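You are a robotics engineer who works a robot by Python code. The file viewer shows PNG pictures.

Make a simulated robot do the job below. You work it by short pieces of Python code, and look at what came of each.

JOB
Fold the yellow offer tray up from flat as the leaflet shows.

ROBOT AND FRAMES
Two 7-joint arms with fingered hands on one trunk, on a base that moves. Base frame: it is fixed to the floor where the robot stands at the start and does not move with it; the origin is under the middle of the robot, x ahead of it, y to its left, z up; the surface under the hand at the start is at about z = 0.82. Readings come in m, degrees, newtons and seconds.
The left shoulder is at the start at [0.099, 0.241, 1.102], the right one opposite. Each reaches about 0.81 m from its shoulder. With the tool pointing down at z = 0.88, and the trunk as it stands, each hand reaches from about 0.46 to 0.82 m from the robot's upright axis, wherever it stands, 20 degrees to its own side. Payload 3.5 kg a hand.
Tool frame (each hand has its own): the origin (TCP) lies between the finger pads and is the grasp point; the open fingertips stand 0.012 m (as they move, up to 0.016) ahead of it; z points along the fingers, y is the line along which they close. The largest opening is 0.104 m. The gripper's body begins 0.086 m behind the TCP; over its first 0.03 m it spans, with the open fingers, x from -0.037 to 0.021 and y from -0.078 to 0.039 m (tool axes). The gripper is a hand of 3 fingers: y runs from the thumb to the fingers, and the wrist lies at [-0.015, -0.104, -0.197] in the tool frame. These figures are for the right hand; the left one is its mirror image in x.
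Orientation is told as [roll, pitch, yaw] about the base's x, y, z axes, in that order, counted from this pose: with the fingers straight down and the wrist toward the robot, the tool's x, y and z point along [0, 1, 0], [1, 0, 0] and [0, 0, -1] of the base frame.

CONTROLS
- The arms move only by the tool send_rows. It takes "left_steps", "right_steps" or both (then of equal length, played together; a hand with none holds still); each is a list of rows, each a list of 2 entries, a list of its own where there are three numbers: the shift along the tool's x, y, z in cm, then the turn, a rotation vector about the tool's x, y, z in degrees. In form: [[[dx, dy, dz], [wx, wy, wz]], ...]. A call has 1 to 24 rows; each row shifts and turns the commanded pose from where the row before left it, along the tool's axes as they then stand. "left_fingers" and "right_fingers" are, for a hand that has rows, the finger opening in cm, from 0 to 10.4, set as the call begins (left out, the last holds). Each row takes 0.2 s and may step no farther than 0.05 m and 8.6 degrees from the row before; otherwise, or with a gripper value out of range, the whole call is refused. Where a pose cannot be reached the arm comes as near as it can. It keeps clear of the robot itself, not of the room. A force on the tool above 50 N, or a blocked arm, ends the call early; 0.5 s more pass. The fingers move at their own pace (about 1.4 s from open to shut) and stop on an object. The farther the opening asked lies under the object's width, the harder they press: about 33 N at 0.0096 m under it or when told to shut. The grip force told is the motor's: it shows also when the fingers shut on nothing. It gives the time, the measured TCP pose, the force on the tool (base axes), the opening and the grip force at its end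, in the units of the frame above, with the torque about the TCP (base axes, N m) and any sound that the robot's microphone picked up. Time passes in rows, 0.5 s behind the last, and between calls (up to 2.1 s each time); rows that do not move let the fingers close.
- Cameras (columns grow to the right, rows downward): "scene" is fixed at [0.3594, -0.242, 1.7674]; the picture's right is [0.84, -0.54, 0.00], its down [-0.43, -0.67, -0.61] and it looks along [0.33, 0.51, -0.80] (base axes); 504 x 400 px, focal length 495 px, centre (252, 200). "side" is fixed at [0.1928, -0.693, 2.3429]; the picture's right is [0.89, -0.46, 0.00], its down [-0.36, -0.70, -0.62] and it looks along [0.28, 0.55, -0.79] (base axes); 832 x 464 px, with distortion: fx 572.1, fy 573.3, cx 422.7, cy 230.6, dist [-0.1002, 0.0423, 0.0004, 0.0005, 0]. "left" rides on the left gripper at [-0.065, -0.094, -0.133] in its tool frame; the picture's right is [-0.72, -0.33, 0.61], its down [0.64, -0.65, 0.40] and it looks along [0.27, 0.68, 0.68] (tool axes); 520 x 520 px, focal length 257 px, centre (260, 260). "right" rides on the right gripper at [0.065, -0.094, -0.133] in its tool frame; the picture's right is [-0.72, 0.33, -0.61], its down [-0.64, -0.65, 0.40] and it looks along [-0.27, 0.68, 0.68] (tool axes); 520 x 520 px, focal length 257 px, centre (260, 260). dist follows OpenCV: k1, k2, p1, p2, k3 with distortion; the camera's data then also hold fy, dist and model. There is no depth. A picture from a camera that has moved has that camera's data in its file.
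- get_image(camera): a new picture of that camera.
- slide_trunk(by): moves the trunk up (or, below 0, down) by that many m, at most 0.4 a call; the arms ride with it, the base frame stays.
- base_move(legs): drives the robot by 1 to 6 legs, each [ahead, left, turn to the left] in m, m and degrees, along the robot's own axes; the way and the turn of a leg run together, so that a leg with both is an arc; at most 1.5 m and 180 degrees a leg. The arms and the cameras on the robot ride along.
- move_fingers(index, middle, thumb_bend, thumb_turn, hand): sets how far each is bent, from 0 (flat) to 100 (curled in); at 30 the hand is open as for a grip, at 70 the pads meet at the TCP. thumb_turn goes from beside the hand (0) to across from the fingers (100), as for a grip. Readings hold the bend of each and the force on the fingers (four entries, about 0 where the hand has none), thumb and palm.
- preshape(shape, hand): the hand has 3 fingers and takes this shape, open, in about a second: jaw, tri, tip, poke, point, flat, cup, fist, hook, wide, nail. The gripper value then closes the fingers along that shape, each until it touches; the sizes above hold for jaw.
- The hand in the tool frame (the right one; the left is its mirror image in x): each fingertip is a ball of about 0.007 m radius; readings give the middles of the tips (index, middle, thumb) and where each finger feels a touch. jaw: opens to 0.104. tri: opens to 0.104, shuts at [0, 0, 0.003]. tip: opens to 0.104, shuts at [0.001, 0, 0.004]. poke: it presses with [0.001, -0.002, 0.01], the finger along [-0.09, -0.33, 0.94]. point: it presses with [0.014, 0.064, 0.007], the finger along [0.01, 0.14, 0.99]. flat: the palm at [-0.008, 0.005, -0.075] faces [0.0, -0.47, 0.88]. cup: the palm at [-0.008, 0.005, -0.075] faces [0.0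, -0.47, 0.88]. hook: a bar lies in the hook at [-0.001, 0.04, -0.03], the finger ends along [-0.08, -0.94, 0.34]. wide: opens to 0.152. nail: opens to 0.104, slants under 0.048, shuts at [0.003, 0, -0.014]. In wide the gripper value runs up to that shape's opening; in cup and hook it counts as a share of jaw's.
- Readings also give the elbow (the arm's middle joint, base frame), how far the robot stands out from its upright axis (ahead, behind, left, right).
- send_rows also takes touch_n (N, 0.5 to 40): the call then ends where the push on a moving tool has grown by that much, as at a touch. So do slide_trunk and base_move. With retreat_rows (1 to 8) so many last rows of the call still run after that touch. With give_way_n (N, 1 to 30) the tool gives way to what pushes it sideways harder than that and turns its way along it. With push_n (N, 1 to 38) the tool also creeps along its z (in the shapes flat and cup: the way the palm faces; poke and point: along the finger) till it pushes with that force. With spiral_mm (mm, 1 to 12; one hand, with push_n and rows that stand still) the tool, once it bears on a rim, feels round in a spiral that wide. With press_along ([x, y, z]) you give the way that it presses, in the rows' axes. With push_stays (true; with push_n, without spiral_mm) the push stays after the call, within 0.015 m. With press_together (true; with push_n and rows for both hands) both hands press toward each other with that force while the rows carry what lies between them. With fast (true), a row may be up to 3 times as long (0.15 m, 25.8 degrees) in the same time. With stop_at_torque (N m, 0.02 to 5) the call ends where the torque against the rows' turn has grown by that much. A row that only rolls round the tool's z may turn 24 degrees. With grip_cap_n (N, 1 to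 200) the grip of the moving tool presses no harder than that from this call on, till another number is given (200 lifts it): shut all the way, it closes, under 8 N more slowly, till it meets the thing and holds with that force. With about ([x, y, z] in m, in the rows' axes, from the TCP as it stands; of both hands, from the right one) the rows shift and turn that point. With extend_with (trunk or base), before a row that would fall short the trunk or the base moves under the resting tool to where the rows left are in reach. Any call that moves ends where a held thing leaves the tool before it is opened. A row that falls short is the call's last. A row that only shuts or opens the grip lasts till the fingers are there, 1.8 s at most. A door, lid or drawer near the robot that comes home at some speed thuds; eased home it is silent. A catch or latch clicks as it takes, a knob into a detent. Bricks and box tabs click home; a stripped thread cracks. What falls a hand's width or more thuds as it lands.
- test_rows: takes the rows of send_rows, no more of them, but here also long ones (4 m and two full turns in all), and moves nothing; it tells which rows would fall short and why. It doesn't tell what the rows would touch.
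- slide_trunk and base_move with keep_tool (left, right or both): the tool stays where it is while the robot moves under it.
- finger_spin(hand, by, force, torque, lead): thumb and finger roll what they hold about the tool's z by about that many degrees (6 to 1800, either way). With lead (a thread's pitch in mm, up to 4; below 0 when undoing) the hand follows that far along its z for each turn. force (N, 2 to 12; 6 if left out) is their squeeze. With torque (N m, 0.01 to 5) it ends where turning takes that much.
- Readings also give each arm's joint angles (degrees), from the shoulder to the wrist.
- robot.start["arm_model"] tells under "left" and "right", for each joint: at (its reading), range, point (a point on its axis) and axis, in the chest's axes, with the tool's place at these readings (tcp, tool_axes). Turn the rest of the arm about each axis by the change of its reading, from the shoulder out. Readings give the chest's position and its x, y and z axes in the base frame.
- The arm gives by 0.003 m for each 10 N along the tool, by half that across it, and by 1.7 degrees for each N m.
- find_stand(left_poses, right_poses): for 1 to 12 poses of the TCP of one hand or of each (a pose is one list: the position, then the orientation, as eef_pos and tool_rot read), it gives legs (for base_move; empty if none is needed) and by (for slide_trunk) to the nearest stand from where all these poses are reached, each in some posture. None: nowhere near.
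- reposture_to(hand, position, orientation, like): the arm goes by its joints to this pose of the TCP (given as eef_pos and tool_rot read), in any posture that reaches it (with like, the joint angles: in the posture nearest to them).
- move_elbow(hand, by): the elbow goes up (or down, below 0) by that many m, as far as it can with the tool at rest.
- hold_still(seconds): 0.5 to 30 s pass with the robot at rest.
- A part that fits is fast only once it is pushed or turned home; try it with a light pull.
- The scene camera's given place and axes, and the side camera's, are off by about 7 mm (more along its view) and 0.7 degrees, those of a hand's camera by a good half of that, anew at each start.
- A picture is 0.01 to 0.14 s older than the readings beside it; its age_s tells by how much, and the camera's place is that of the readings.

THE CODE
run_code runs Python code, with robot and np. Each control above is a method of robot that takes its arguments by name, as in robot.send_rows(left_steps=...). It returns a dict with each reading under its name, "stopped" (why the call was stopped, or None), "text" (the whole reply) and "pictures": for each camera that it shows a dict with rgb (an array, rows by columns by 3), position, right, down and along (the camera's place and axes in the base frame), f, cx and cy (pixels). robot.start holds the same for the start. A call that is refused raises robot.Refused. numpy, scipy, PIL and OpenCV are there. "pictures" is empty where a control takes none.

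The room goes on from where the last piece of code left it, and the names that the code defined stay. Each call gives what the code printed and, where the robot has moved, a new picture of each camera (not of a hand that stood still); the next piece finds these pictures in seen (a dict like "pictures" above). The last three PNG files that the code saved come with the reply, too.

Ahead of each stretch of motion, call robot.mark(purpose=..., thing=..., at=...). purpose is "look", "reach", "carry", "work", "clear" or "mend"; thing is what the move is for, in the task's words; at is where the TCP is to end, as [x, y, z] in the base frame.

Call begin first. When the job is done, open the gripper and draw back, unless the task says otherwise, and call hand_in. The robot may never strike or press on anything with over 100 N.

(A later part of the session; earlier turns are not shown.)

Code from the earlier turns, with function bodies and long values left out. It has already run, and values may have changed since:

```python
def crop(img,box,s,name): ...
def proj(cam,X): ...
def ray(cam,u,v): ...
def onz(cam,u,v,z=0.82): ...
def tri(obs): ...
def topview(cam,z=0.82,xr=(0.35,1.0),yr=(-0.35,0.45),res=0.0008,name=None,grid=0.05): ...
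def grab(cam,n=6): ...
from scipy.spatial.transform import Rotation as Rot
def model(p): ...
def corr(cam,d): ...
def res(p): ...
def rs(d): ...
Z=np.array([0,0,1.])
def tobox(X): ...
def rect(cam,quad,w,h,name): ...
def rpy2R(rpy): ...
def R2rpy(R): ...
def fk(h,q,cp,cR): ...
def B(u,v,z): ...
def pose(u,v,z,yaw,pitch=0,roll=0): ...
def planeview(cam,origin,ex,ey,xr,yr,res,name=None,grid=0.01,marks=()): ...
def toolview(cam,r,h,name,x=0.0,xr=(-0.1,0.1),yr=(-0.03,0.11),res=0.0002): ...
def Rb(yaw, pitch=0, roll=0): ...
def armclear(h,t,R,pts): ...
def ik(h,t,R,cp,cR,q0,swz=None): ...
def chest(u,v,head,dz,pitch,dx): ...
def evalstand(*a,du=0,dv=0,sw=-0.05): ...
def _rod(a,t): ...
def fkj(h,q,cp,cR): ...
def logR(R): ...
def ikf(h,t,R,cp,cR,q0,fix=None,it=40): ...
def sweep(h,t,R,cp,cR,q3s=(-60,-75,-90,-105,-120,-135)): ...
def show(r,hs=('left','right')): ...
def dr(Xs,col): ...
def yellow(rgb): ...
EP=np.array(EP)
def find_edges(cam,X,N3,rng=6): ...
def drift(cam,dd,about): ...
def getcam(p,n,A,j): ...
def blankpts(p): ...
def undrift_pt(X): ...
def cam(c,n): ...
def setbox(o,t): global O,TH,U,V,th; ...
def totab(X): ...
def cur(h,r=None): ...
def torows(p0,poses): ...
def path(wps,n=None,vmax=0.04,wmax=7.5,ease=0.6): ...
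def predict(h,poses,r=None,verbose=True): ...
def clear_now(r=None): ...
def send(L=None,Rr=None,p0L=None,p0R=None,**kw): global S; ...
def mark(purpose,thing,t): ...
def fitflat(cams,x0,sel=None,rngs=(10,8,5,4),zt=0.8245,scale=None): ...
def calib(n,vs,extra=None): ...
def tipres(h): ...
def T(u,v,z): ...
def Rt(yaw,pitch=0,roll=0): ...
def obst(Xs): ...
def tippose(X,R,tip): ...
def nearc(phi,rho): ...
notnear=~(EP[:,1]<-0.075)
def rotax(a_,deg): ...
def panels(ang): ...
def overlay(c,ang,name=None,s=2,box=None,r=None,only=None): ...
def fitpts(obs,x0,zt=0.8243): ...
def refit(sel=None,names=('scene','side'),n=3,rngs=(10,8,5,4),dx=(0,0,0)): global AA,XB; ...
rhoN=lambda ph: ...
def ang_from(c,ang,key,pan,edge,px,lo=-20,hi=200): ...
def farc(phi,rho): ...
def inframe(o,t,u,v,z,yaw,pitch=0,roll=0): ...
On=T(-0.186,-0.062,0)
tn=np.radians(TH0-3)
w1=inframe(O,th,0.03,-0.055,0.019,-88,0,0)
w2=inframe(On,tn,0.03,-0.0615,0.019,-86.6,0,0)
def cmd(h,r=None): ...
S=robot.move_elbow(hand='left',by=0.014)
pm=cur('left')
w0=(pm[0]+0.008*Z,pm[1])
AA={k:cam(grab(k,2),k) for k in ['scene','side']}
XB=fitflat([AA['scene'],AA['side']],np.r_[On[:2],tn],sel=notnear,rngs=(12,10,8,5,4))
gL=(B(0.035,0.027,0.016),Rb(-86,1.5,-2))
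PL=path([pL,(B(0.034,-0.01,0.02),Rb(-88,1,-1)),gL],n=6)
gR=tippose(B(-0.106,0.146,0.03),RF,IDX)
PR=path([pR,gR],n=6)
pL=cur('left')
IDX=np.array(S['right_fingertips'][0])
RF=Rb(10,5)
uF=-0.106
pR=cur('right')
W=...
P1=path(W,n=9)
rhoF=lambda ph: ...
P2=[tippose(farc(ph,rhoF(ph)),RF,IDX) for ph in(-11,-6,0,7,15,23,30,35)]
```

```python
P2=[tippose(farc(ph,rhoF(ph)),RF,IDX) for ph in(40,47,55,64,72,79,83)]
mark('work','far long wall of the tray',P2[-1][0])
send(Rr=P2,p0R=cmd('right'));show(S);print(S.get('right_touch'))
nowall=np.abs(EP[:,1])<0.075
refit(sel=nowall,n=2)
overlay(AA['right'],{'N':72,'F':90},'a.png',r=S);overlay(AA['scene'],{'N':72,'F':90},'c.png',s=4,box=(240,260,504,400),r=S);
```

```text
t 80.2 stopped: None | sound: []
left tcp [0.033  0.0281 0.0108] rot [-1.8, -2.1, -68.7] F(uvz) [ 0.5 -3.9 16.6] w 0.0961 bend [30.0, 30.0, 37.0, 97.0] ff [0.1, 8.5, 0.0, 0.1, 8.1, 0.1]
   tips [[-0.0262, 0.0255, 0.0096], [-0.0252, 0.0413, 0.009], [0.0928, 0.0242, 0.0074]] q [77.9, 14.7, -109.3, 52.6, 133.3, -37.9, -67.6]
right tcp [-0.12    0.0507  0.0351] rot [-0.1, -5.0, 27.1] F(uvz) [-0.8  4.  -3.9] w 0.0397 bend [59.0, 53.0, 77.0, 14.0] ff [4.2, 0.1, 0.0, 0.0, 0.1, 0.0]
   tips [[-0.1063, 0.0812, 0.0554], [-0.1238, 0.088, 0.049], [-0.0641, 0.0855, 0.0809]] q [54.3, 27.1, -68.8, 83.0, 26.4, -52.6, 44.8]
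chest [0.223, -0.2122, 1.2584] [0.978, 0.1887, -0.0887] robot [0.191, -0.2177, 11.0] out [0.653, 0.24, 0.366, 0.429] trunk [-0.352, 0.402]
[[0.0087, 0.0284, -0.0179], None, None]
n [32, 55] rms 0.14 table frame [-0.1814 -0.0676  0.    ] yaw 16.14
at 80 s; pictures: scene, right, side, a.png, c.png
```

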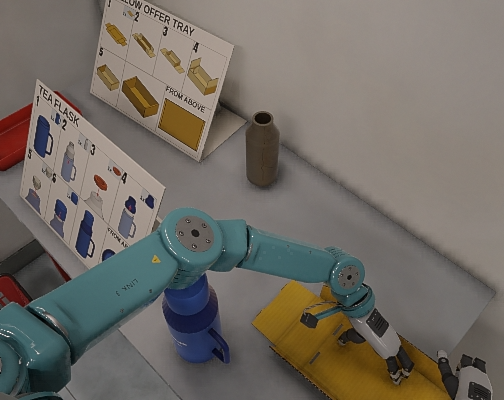

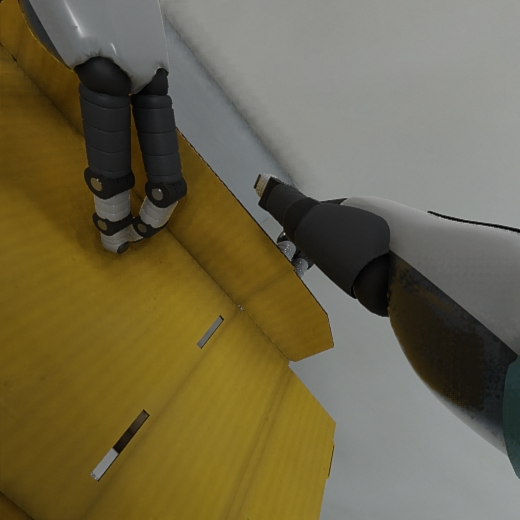

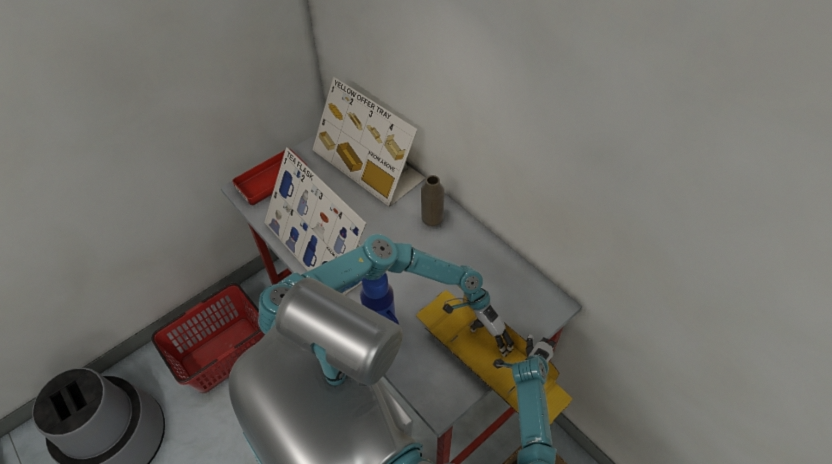

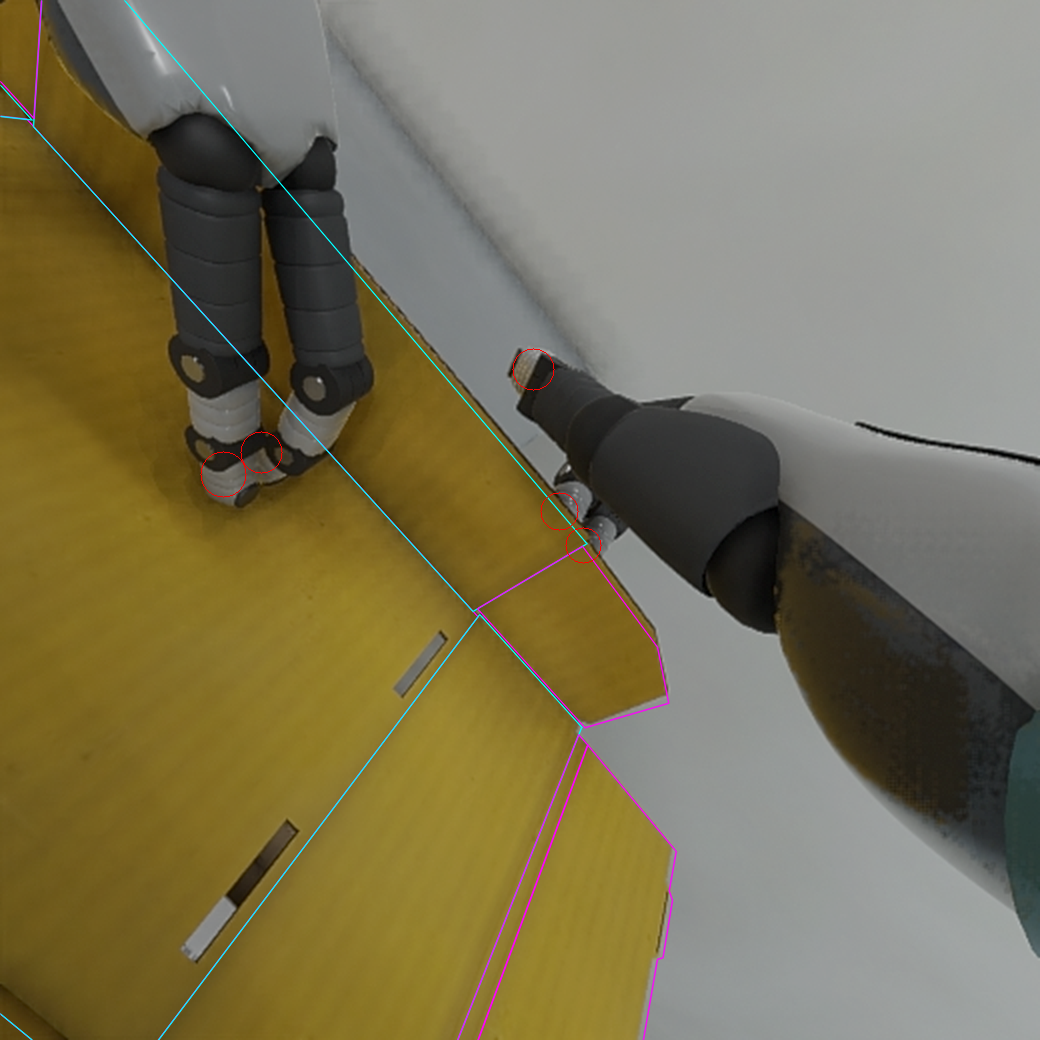

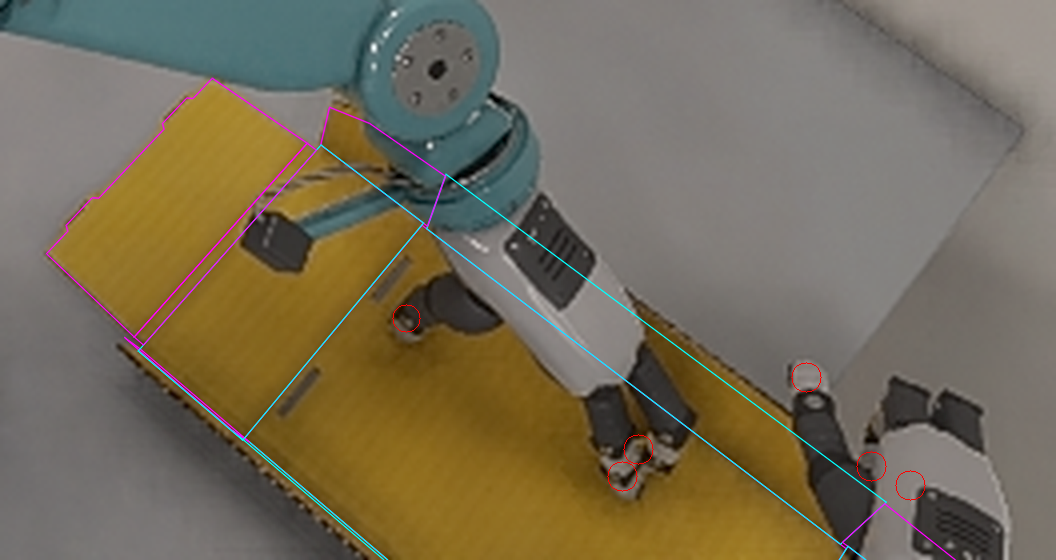

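```python
pR=cmd('right');pL=cmd('left');pm=cur('left')
PR=[]
for ph,uu in[(76,-0.106),(62,-0.105),(47,-0.103),(35,-0.101),(28,-0.098),(27,-0.096)]:
    uF=uu;PR.append(tippose(farc(ph,0.051),RF,IDX))
gL=(B(0.038,-0.024,0.0165),Rb(-89,1.8,-2))
PL=[pL]*4+path([pL,(pm[0]+0.007*Z,pm[1]),(B(0.037,-0.005,0.019),Rb(-88,1.8,-2)),gL],n=6);PR+=[PR[-1]]*4
predict('left',PL)
mark('reach','floor of the tray',B(0.038,-0.024,0.011))
send(L=PL,Rr=PR,p0L=pL,p0R=pR);show(S);clear_now()
pL=cur('left')
send(L=[(pL[0]-0.003*Z,pL[1]),(pL[0]-0.005*Z,pL[1])]+[(pL[0]-0.007*Z,pL[1])]*3,push_n=17,push_stays=True);show(S,['left']);clear_now()
refit(sel=nowall,n=2)
overlay(AA['right'],{'N':68,'F':45},'a.png',r=S);
```

```text
left rows 10 min clear 0.016 flask at 0 max ik err 0.0001 end q [  82.   21. -116.   72.  129.  -30.  -60.] elbow [ 0.148  -0.2312  0.3588]
t 82.9 stopped: None | sound: []
left tcp [ 0.0386 -0.0262  0.013 ] rot [-2.1, -1.6, -72.8] F(uvz) [ 0.3 -0.  -0.1] w 0.1015 bend [30.0, 30.0, 14.0, 97.0] ff [0.1, 0.1, 0.0, 0.0, 0.0, 0.0]
   tips [[-0.0204, -0.0318, 0.0113], [-0.0201, -0.0141, 0.0104], [0.0985, -0.0272, 0.0101]] q [82.5, 21.1, -116.4, 72.0, 129.1, -29.7, -60.4]
right tcp [-0.1094  0.0876  0.004 ] rot [-0.1, -4.9, 27.3] F(uvz) [-0.1 -0.  -0.4] w 0.0396 bend [60.0, 53.0, 77.0, 14.0] ff [0.1, 0.1, 0.0, 0.0, 0.0, 0.0]
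   tips [[-0.0958, 0.1167, 0.0235], [-0.1123, 0.1251, 0.0179], [-0.0526, 0.1212, 0.0497]] q [55.6, 19.3, -69.4, 66.6, 28.1, -44.8, 39.8]
chest [0.224, -0.211, 1.2594] [0.978, 0.1886, -0.0891] robot [0.191, -0.2177, 11.0] out [0.685, 0.24, 0.402, 0.39] trunk [-0.352, 0.402]
left clear {'flask': 0.022, 'tea': 0.115} elbow [ 0.1483 -0.2295  0.3603]
right clear {} elbow [-0.4935 -0.3066  0.2556]
t 84.4 stopped: None | sound: []
left tcp [ 0.0393 -0.0247  0.0111] rot [-1.5, -2.2, -72.8] F(uvz) [ 4.7 -3.6 18.6] w 0.0974 bend [30.0, 30.0, 34.0, 97.0] ff [0.0, 12.0, 0.0, 0.0, 5.5, 0.0]
   tips [[-0.0197, -0.0303, 0.0099], [-0.0199, -0.0131, 0.0102], [0.1004, -0.0258, 0.0075]] q [81.2, 21.2, -115.2, 71.2, 128.6, -29.6, -61.4]
chest [0.2217, -0.2116, 1.2588] [0.9781, 0.1887, -0.0877] robot [0.191, -0.2177, 11.0] out [0.684, 0.24, 0.402, 0.39] trunk [-0.352, 0.402]
left clear {'flask': 0.016, 'tea': 0.114} elbow [ 0.1456 -0.232   0.3535]
right clear {} elbow [-0.4935 -0.3066  0.2556]
n [21, 42] rms 0.11 table frame [-0.1816 -0.0673  0.    ] yaw 16.19
at 84 s; pictures: scene, right, left, side, a.png
```

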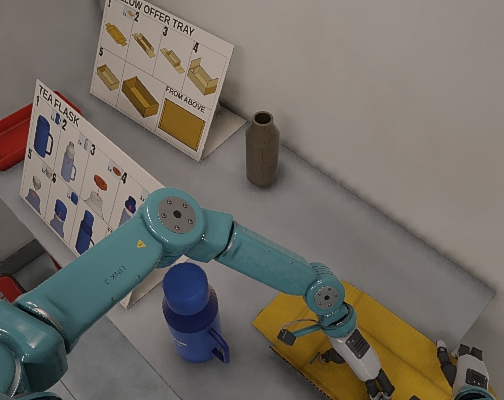

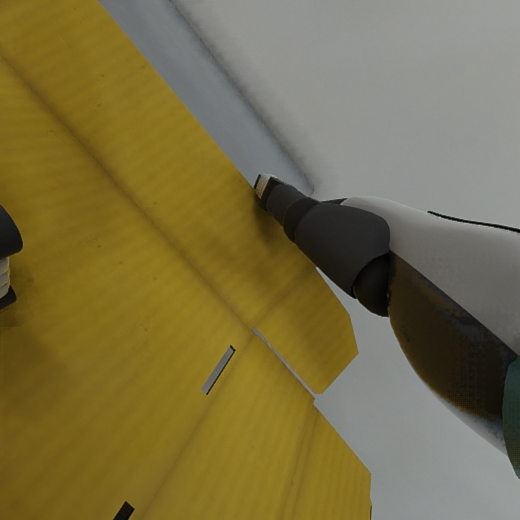

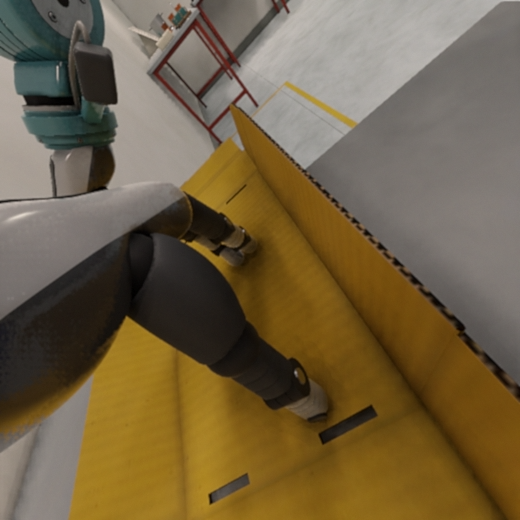

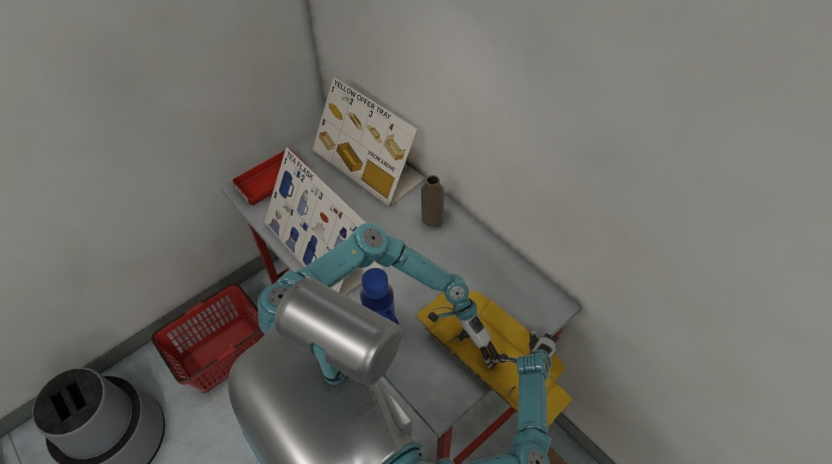

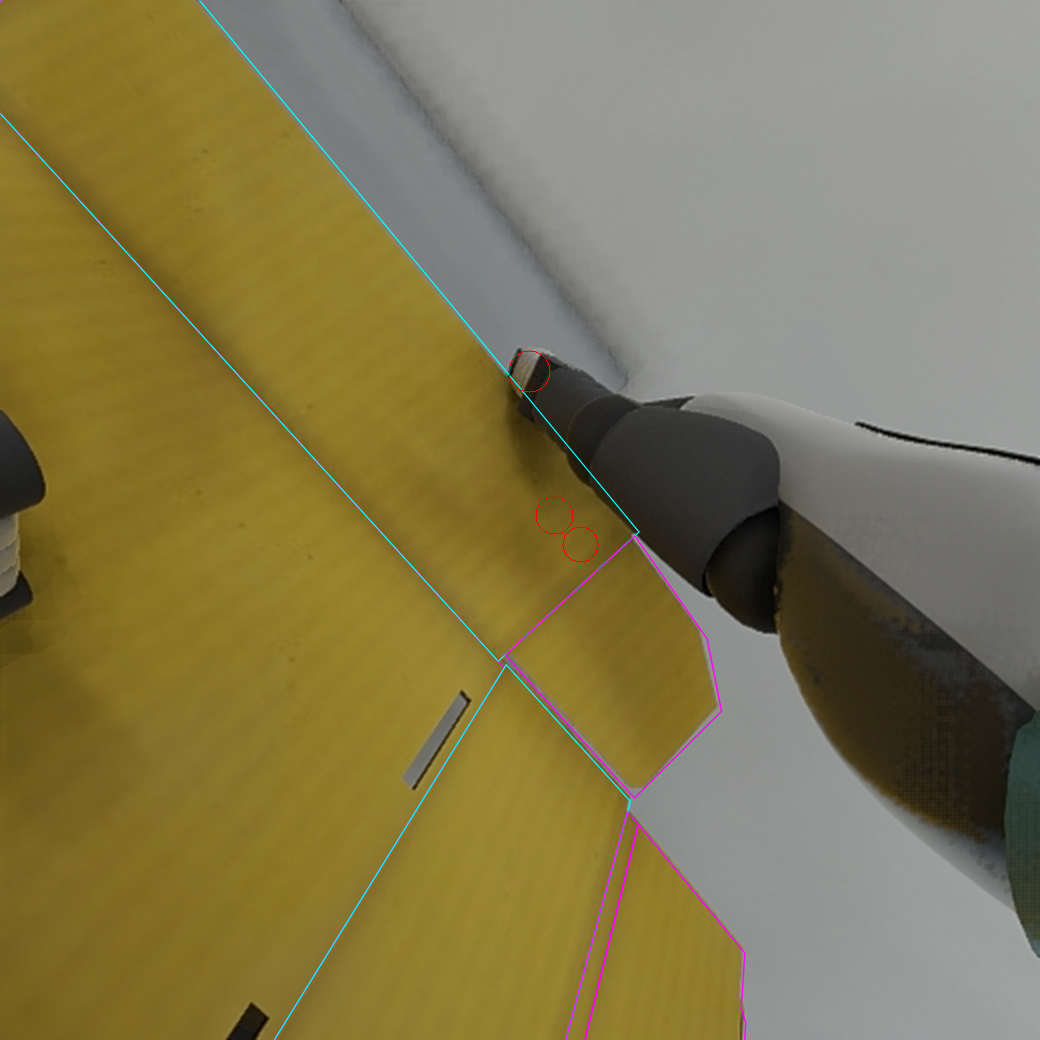

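```python
uF=-0.096
rhoF=lambda ph:np.interp(ph,[-14,0,35,60,90,150],[0.0555,0.054,0.052,0.051,0.052,0.0565])
P2=[tippose(farc(ph,rhoF(ph)),RF,IDX) for ph in(33,42,52,63,75,87,99,111,122,132,140,146,150)]
mark('work','far long wall of the tray',P2[-1][0])
send(Rr=P2);show(S);print(S.get('right_touch'))
refit(sel=nowall,n=2)
overlay(AA['right'],{'N':68,'F':160},'a.png',r=S);overlay(AA['left'],{'N':68,'F':160},'b.png',r=S);
```

```text
t 87.6 stopped: None | sound: []
left tcp [ 0.0364 -0.0252  0.0108] rot [-1.5, -1.8, -73.1] F(uvz) [-0.6 -3.4 17.7] w 0.0954 bend [30.0, 29.0, 38.0, 97.0] ff [0.0, 9.4, 0.1, 0.0, 8.2, 0.0]
   tips [[-0.0226, -0.0311, 0.0092], [-0.0249, -0.0144, 0.0083], [0.0949, -0.0268, 0.0077]] q [81.6, 20.8, -115.4, 71.2, 128.3, -29.8, -61.0]
right tcp [-0.1091 -0.0005  0.0215] rot [0.4, -6.1, 27.1] F(uvz) [-1.4  9.9 10.6] w 0.0397 bend [58.0, 53.0, 77.0, 14.0] ff [11.6, 2.5, 0.0, 0.0, 0.0, 0.0]
   tips [[-0.0951, 0.0298, 0.0424], [-0.1123, 0.0367, 0.036], [-0.053, 0.0324, 0.0686]] q [47.1, 32.0, -68.9, 96.3, 17.6, -56.4, 52.6]
chest [0.2222, -0.2117, 1.2584] [0.9781, 0.1887, -0.0882] robot [0.191, -0.2177, 11.0] out [0.596, 0.24, 0.4, 0.45] trunk [-0.352, 0.402]
[[0.0113, 0.0295, -0.0102], [-0.0063, 0.0328, -0.0033], None]
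n [21, 48] rms 0.22 table frame [-0.1863 -0.0713  0.    ] yaw 13.63
at 88 s; pictures: scene, right, left, side, a.png, b.png
```

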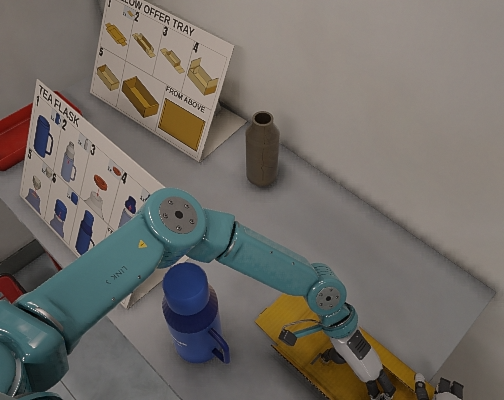

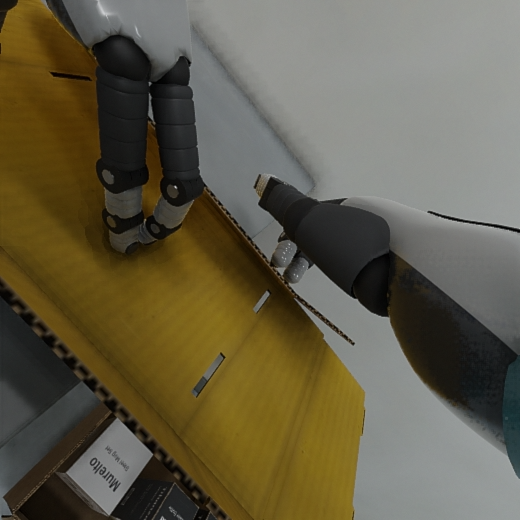

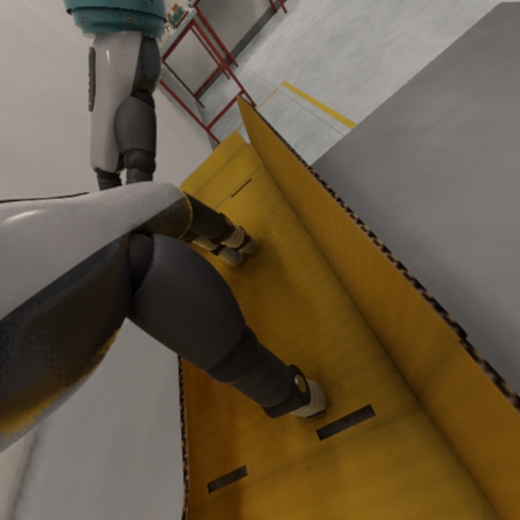

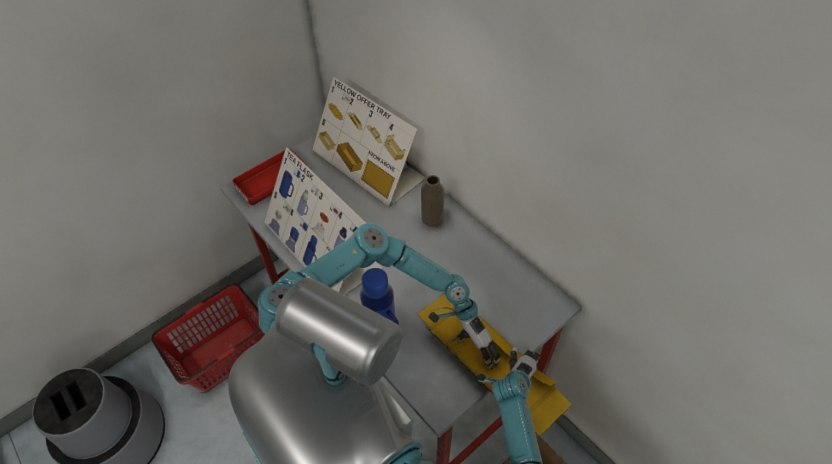

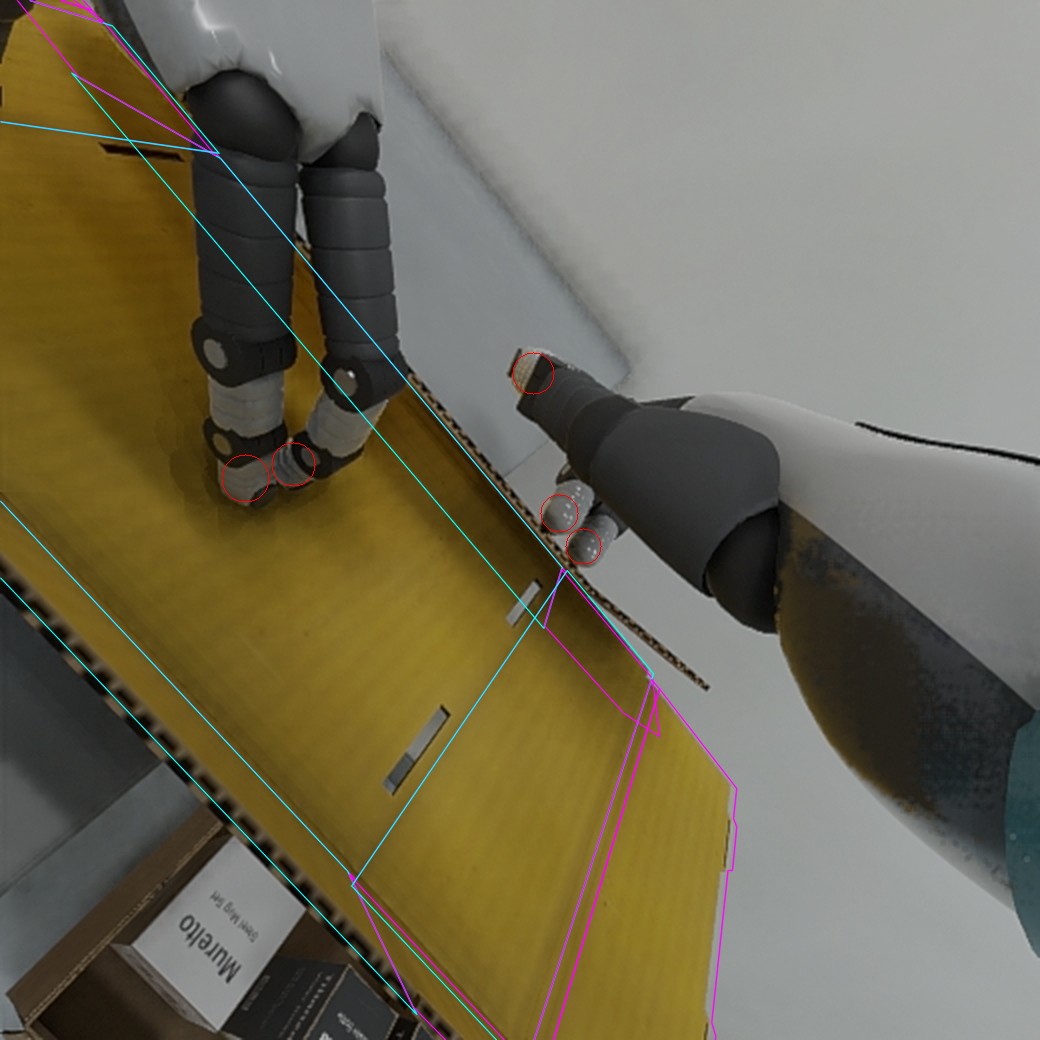

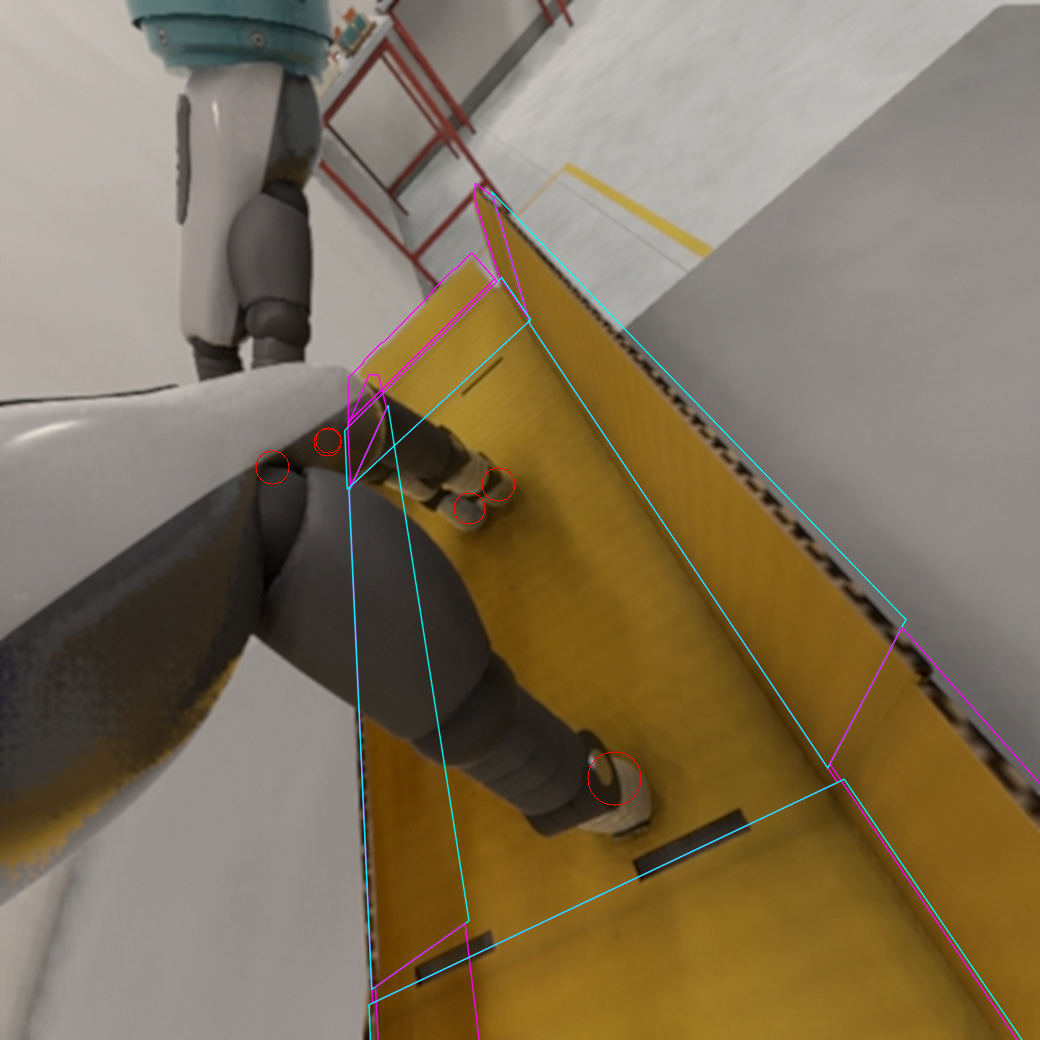

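```python
pR=cmd('right');uF=-0.094
P2=[tippose(farc(ph,0.054),Rb(12,5),IDX) for ph in(136,122,105,88,72,58)]
g=(B(-0.19,0.08,0.095),Rb(40,-12))
P3=path([P2[-1],tippose(B(-0.105,0.122,0.065),Rb(16,2),IDX),g],n=6);predict('right',P2+P3)
mark('clear','far long wall of the tray',g[0])
send(Rr=P2+P3,p0R=pR)
mark('reach','right ears of the tray',B(-0.2,0.07,0.05))
S=robot.preshape(shape='point',hand='right');show(S);print(S['right_fingertips'])
refit(sel=nowall,n=2)
overlay(AA['right'],{'N':68,'F':72},'a.png',r=S);overlay(AA['left'],{'N':68,'F':72},'b.png',r=S);
```

```text
right rows 12 min clear 0.189 wall at 9 max ik err 0.0001 end q [ 71.  28. -70.  62.  74. -63. -13.] elbow [-0.5349 -0.2857  0.3324]
t 93.0 stopped: None | sound: []
left tcp [ 0.0396 -0.0225  0.0113] rot [-1.4, -2.1, -73.0] F(uvz) [ 1.7 -2.5 17.4] w 0.0945 bend [30.0, 30.0, 38.0, 97.0] ff [0.0, 10.3, 0.0, 0.0, 6.9, 0.0]
   tips [[-0.0196, -0.0257, 0.01], [-0.019, -0.0077, 0.0093], [0.0979, -0.0269, 0.0079]] q [81.4, 20.9, -115.3, 71.2, 128.4, -29.6, -61.1]
right tcp [-0.1892  0.0758  0.0853] rot [0.5, 12.6, 53.9] F(uvz) [ 0.8  0.4 -0.1] w 0.0 bend [26.0, 98.0, 95.0, 58.0] ff [0.0, 0.0, 0.0, 0.0, 0.1, 0.0]
   tips [[-0.1362, 0.1169, 0.0721], [-0.1934, 0.0859, 0.1393], [-0.1492, 0.0957, 0.1044]] q [69.8, 27.7, -68.2, 62.0, 72.1, -63.8, -13.8]
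chest [0.222, -0.212, 1.259] [0.9781, 0.1887, -0.0878] robot [0.191, -0.2177, 11.0] out [0.651, 0.24, 0.401, 0.431] trunk [-0.352, 0.402]
[[0.0139, 0.0669, -0.0013], [-0.0093, -0.007, -0.0538], [0.0179, 0.0358, -0.0274]]
n [21, 50] rms 0.17 table frame [-0.1869 -0.0726  0.    ] yaw 12.93
at 93 s; pictures: scene, right, side, a.png, b.png
```

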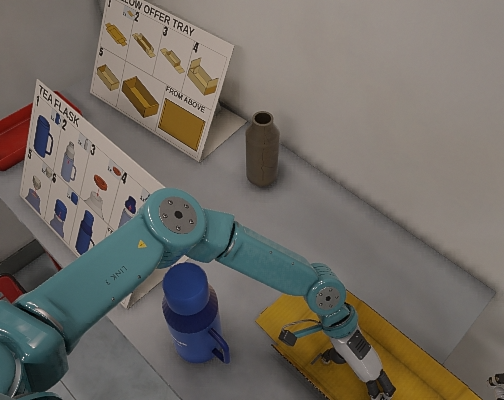

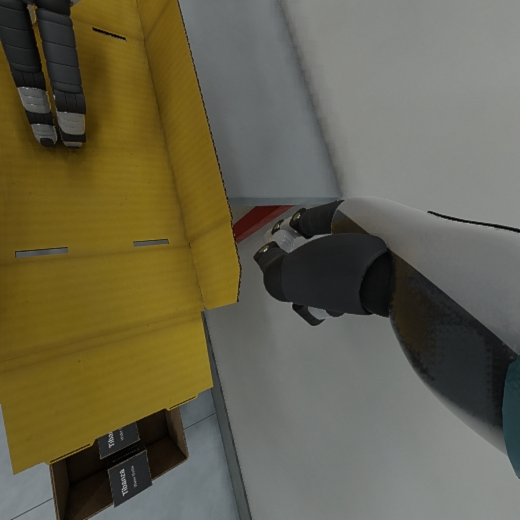

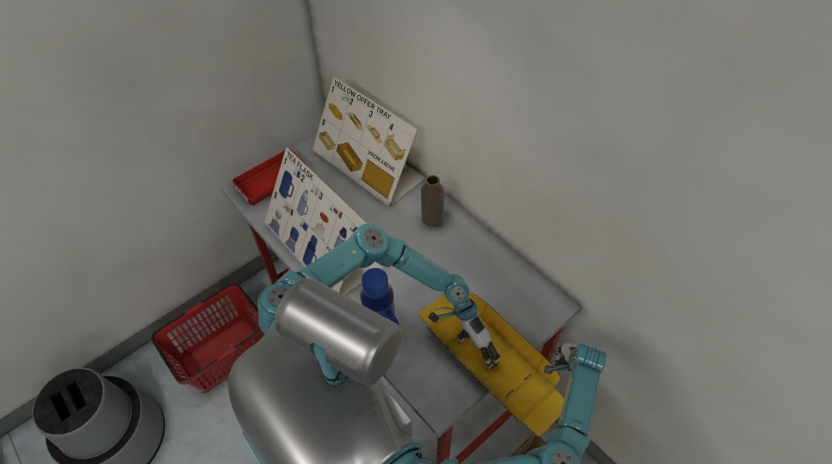

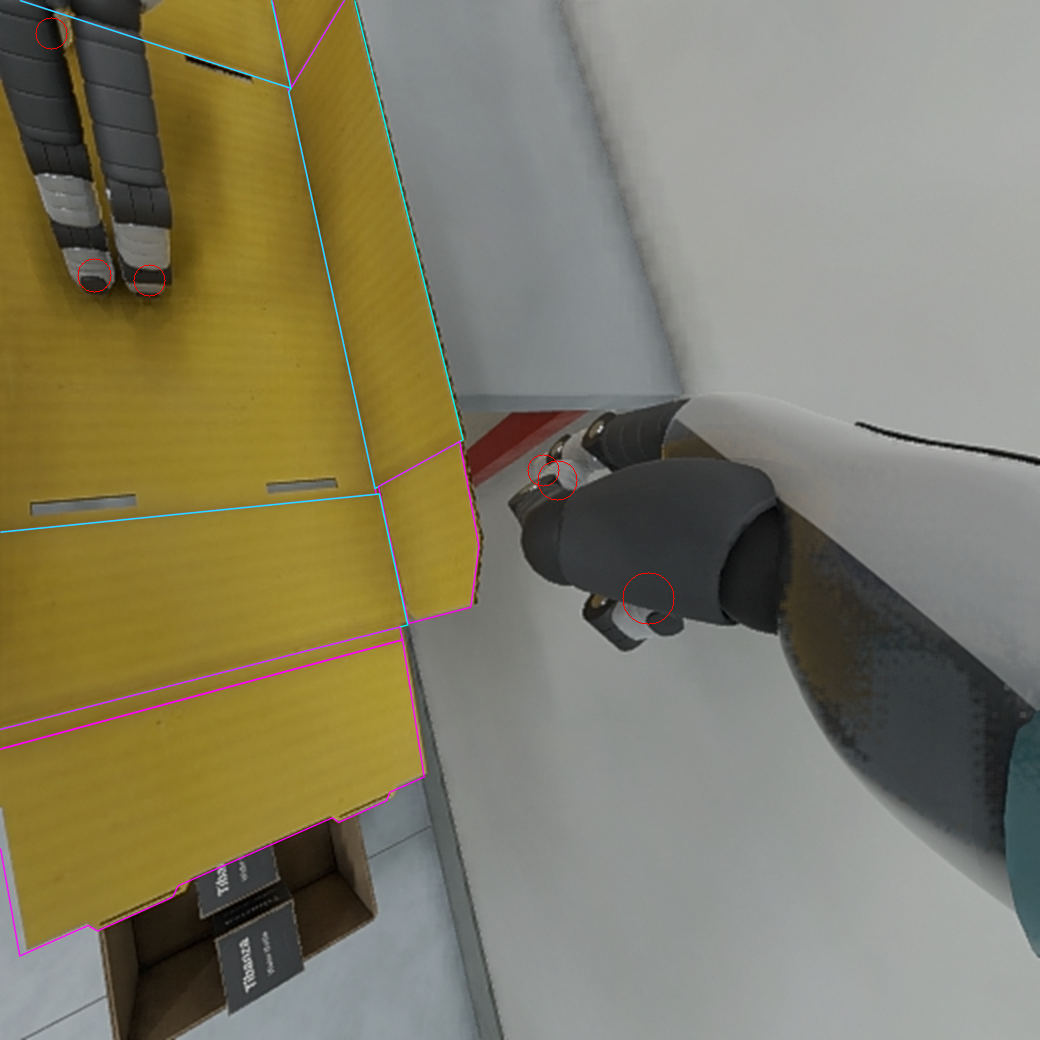

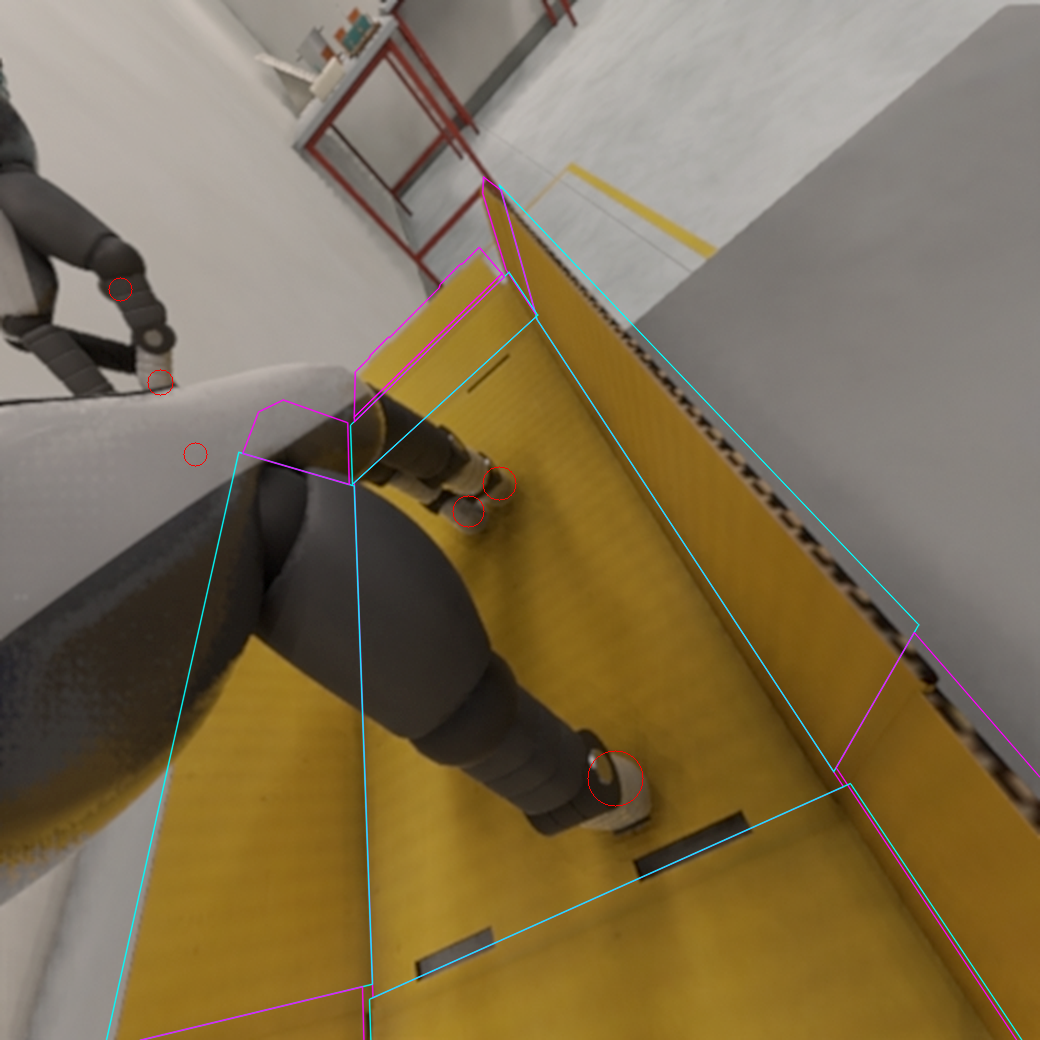

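```python
PT=np.array(S['right_fingertips'][0]);RE=Rb(62,-15)
pR=cur('right');ze=0.041
pts=[(-0.158,0.117,0.056),(-0.161,0.108,ze),(-0.160,0.078,ze),(-0.149,0.052,ze),(-0.126,0.043,ze),(-0.096,0.046,ze)]
W=[pR]+[tippose(B(*p_),Rb(55,-14) if i==0 else RE,PT) for i,p_ in enumerate(pts)]
P1=path(W,n=16,vmax=0.015,wmax=6);predict('right',P1);print(robot.test_rows(right_steps=torows(pR,P1))['text'])
mark('work','far right ear of the tray',P1[-1][0])
send(Rr=P1);show(S);print(S.get('right_touch'),S['right_fingertips'])
refit(sel=nowall,n=2)
overlay(AA['right'],{'N':68,'F':70,'FR':130},'a.png',r=S);overlay(AA['left'],{'N':68,'F':70,'FR':130},'b.png',r=S);
```

```text
right rows 16 min clear 0.190 wall at 3 max ik err 0.0002 end q [ 66.  29. -70.  70.  75. -66. -29.] elbow [-0.5366 -0.2984  0.3077]
every row is in reach
right fingertips at the last pose, as now bent (base frame): [[0.756, -0.214, 0.865], [0.765, -0.27, 0.938], [0.746, -0.235, 0.899]]
t 98.7 stopped: None | sound: []
left tcp [ 0.0402 -0.0215  0.0113] rot [-1.4, -1.9, -72.9] F(uvz) [-0.9 -1.9 17.7] w 0.0945 bend [30.0, 30.0, 38.0, 97.0] ff [0.0, 9.5, 0.0, 0.1, 8.2, 0.1]
   tips [[-0.019, -0.0239, 0.0098], [-0.0182, -0.0058, 0.0091], [0.0978, -0.0253, 0.0087]] q [81.5, 20.9, -115.4, 71.2, 128.3, -29.6, -61.0]
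right tcp [-0.1618  0.0288  0.0588] rot [0.1, 15.1, 75.0] F(uvz) [-1.4 -0.7 -0.6] w 0.0 bend [29.0, 100.0, 99.0, 87.0] ff [0.7, 0.1, 0.0, 0.0, 0.0, 0.1]
   tips [[-0.1017, 0.0448, 0.0422], [-0.1598, 0.0417, 0.1157], [-0.1204, 0.0305, 0.0767]] q [66.2, 28.8, -70.5, 70.0, 75.3, -66.3, -28.8]
chest [0.222, -0.2119, 1.2588] [0.9781, 0.1886, -0.0879] robot [0.191, -0.2177, 11.0] out [0.592, 0.24, 0.401, 0.436] trunk [-0.352, 0.402]
[[0.0101, 0.0692, -0.0034], None, None] [[0.014, 0.0628, 0.0003], [-0.0104, -0.0072, -0.057], [0.0179, 0.0314, -0.027]]
n [21, 34] rms 0.12 table frame [-0.1867 -0.0725  0.    ] yaw 12.98
at 99 s; pictures: scene, right, side, a.png, b.png
```

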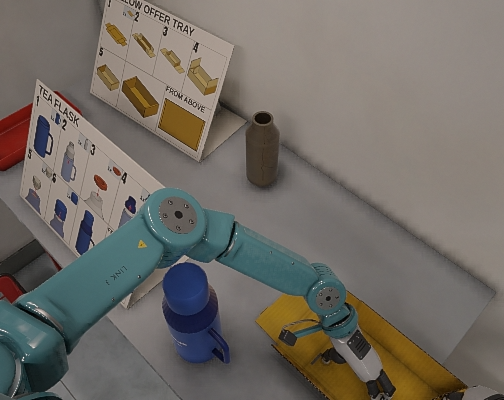

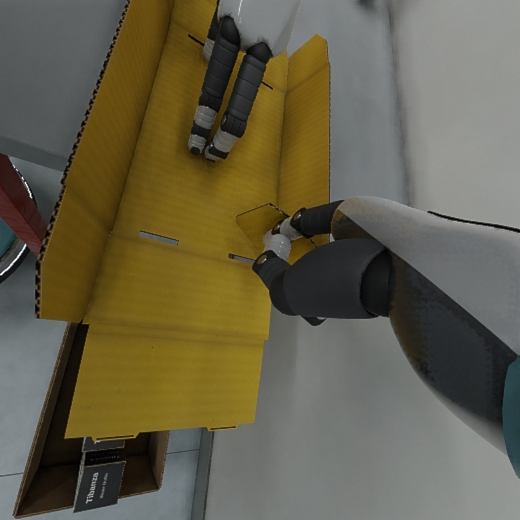

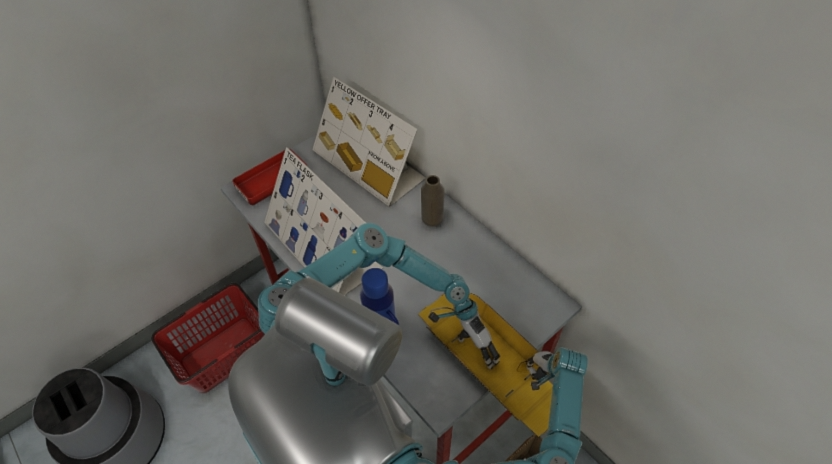

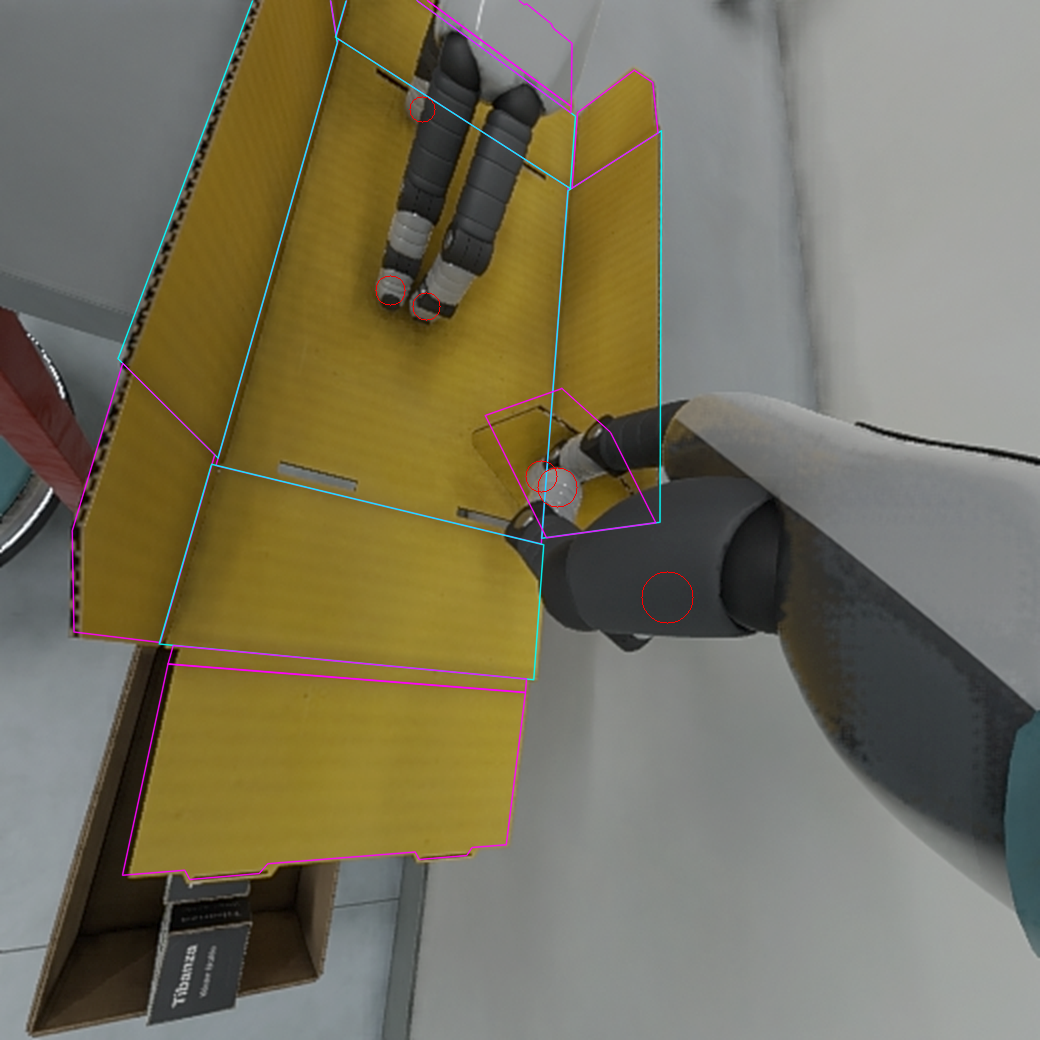

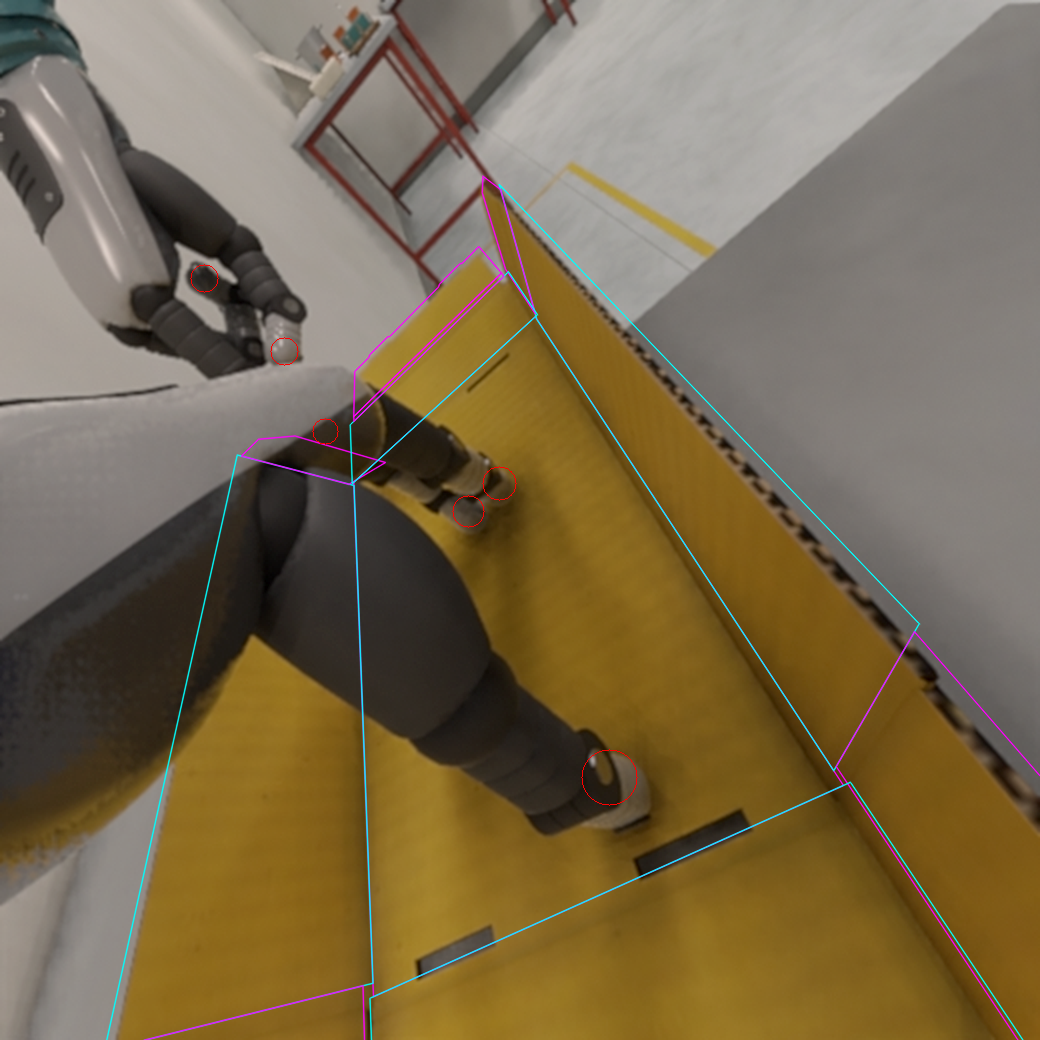

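```python
PT=np.array(S['right_fingertips'][0]);pR=cur('right')
tp=lambda p_,R=None:tippose(B(*p_),RE if R is None else R,PT)
Pa=path([pR,tp((-0.0905,0.048,ze))],n=2)+[tp((-0.0905,0.048,ze))]
RE2=Rb(72,-15)
Pb=path([Pa[-1],tp((-0.125,0.036,ze)),tp((-0.175,0.0,ze+0.002)),tp((-0.201,-0.06,ze+0.003),RE2),tp((-0.197,-0.103,ze),RE2),tp((-0.170,-0.110,ze),RE2)],n=13,vmax=0.025)
mark('work','far right ear of the tray',Pa[-1][0])
send(Rr=Pa+Pb);show(S,['right'])
refit(sel=nowall,n=2)
overlay(AA['right'],{'N':68,'F':70,'FR':70},'a.png',r=S);overlay(AA['left'],{'N':68,'F':70,'FR':70},'b.png',r=S);
```

```text
t 102.6 stopped: None | sound: []
right tcp [-0.2336 -0.1157  0.0567] rot [-0.1, 15.4, 85.0] F(uvz) [-0.7  0.1  0.3] w 0.0 bend [29.0, 100.0, 99.0, 87.0] ff [0.1, 0.0, 0.0, 0.0, 0.0, 0.0]
   tips [[-0.173, -0.1089, 0.0407], [-0.229, -0.1033, 0.1136], [-0.1925, -0.1212, 0.0744]] q [55.0, 57.0, -70.0, 108.2, 75.7, -63.4, -28.2]
chest [0.2221, -0.2119, 1.2583] [0.9781, 0.1887, -0.0882] robot [0.191, -0.2177, 11.0] out [0.543, 0.24, 0.401, 0.551] trunk [-0.352, 0.402]
n [21, 34] rms 0.09 table frame [-0.1867 -0.0724  0.    ] yaw 12.99
at 103 s; pictures: scene, right, side, a.png, b.png
```

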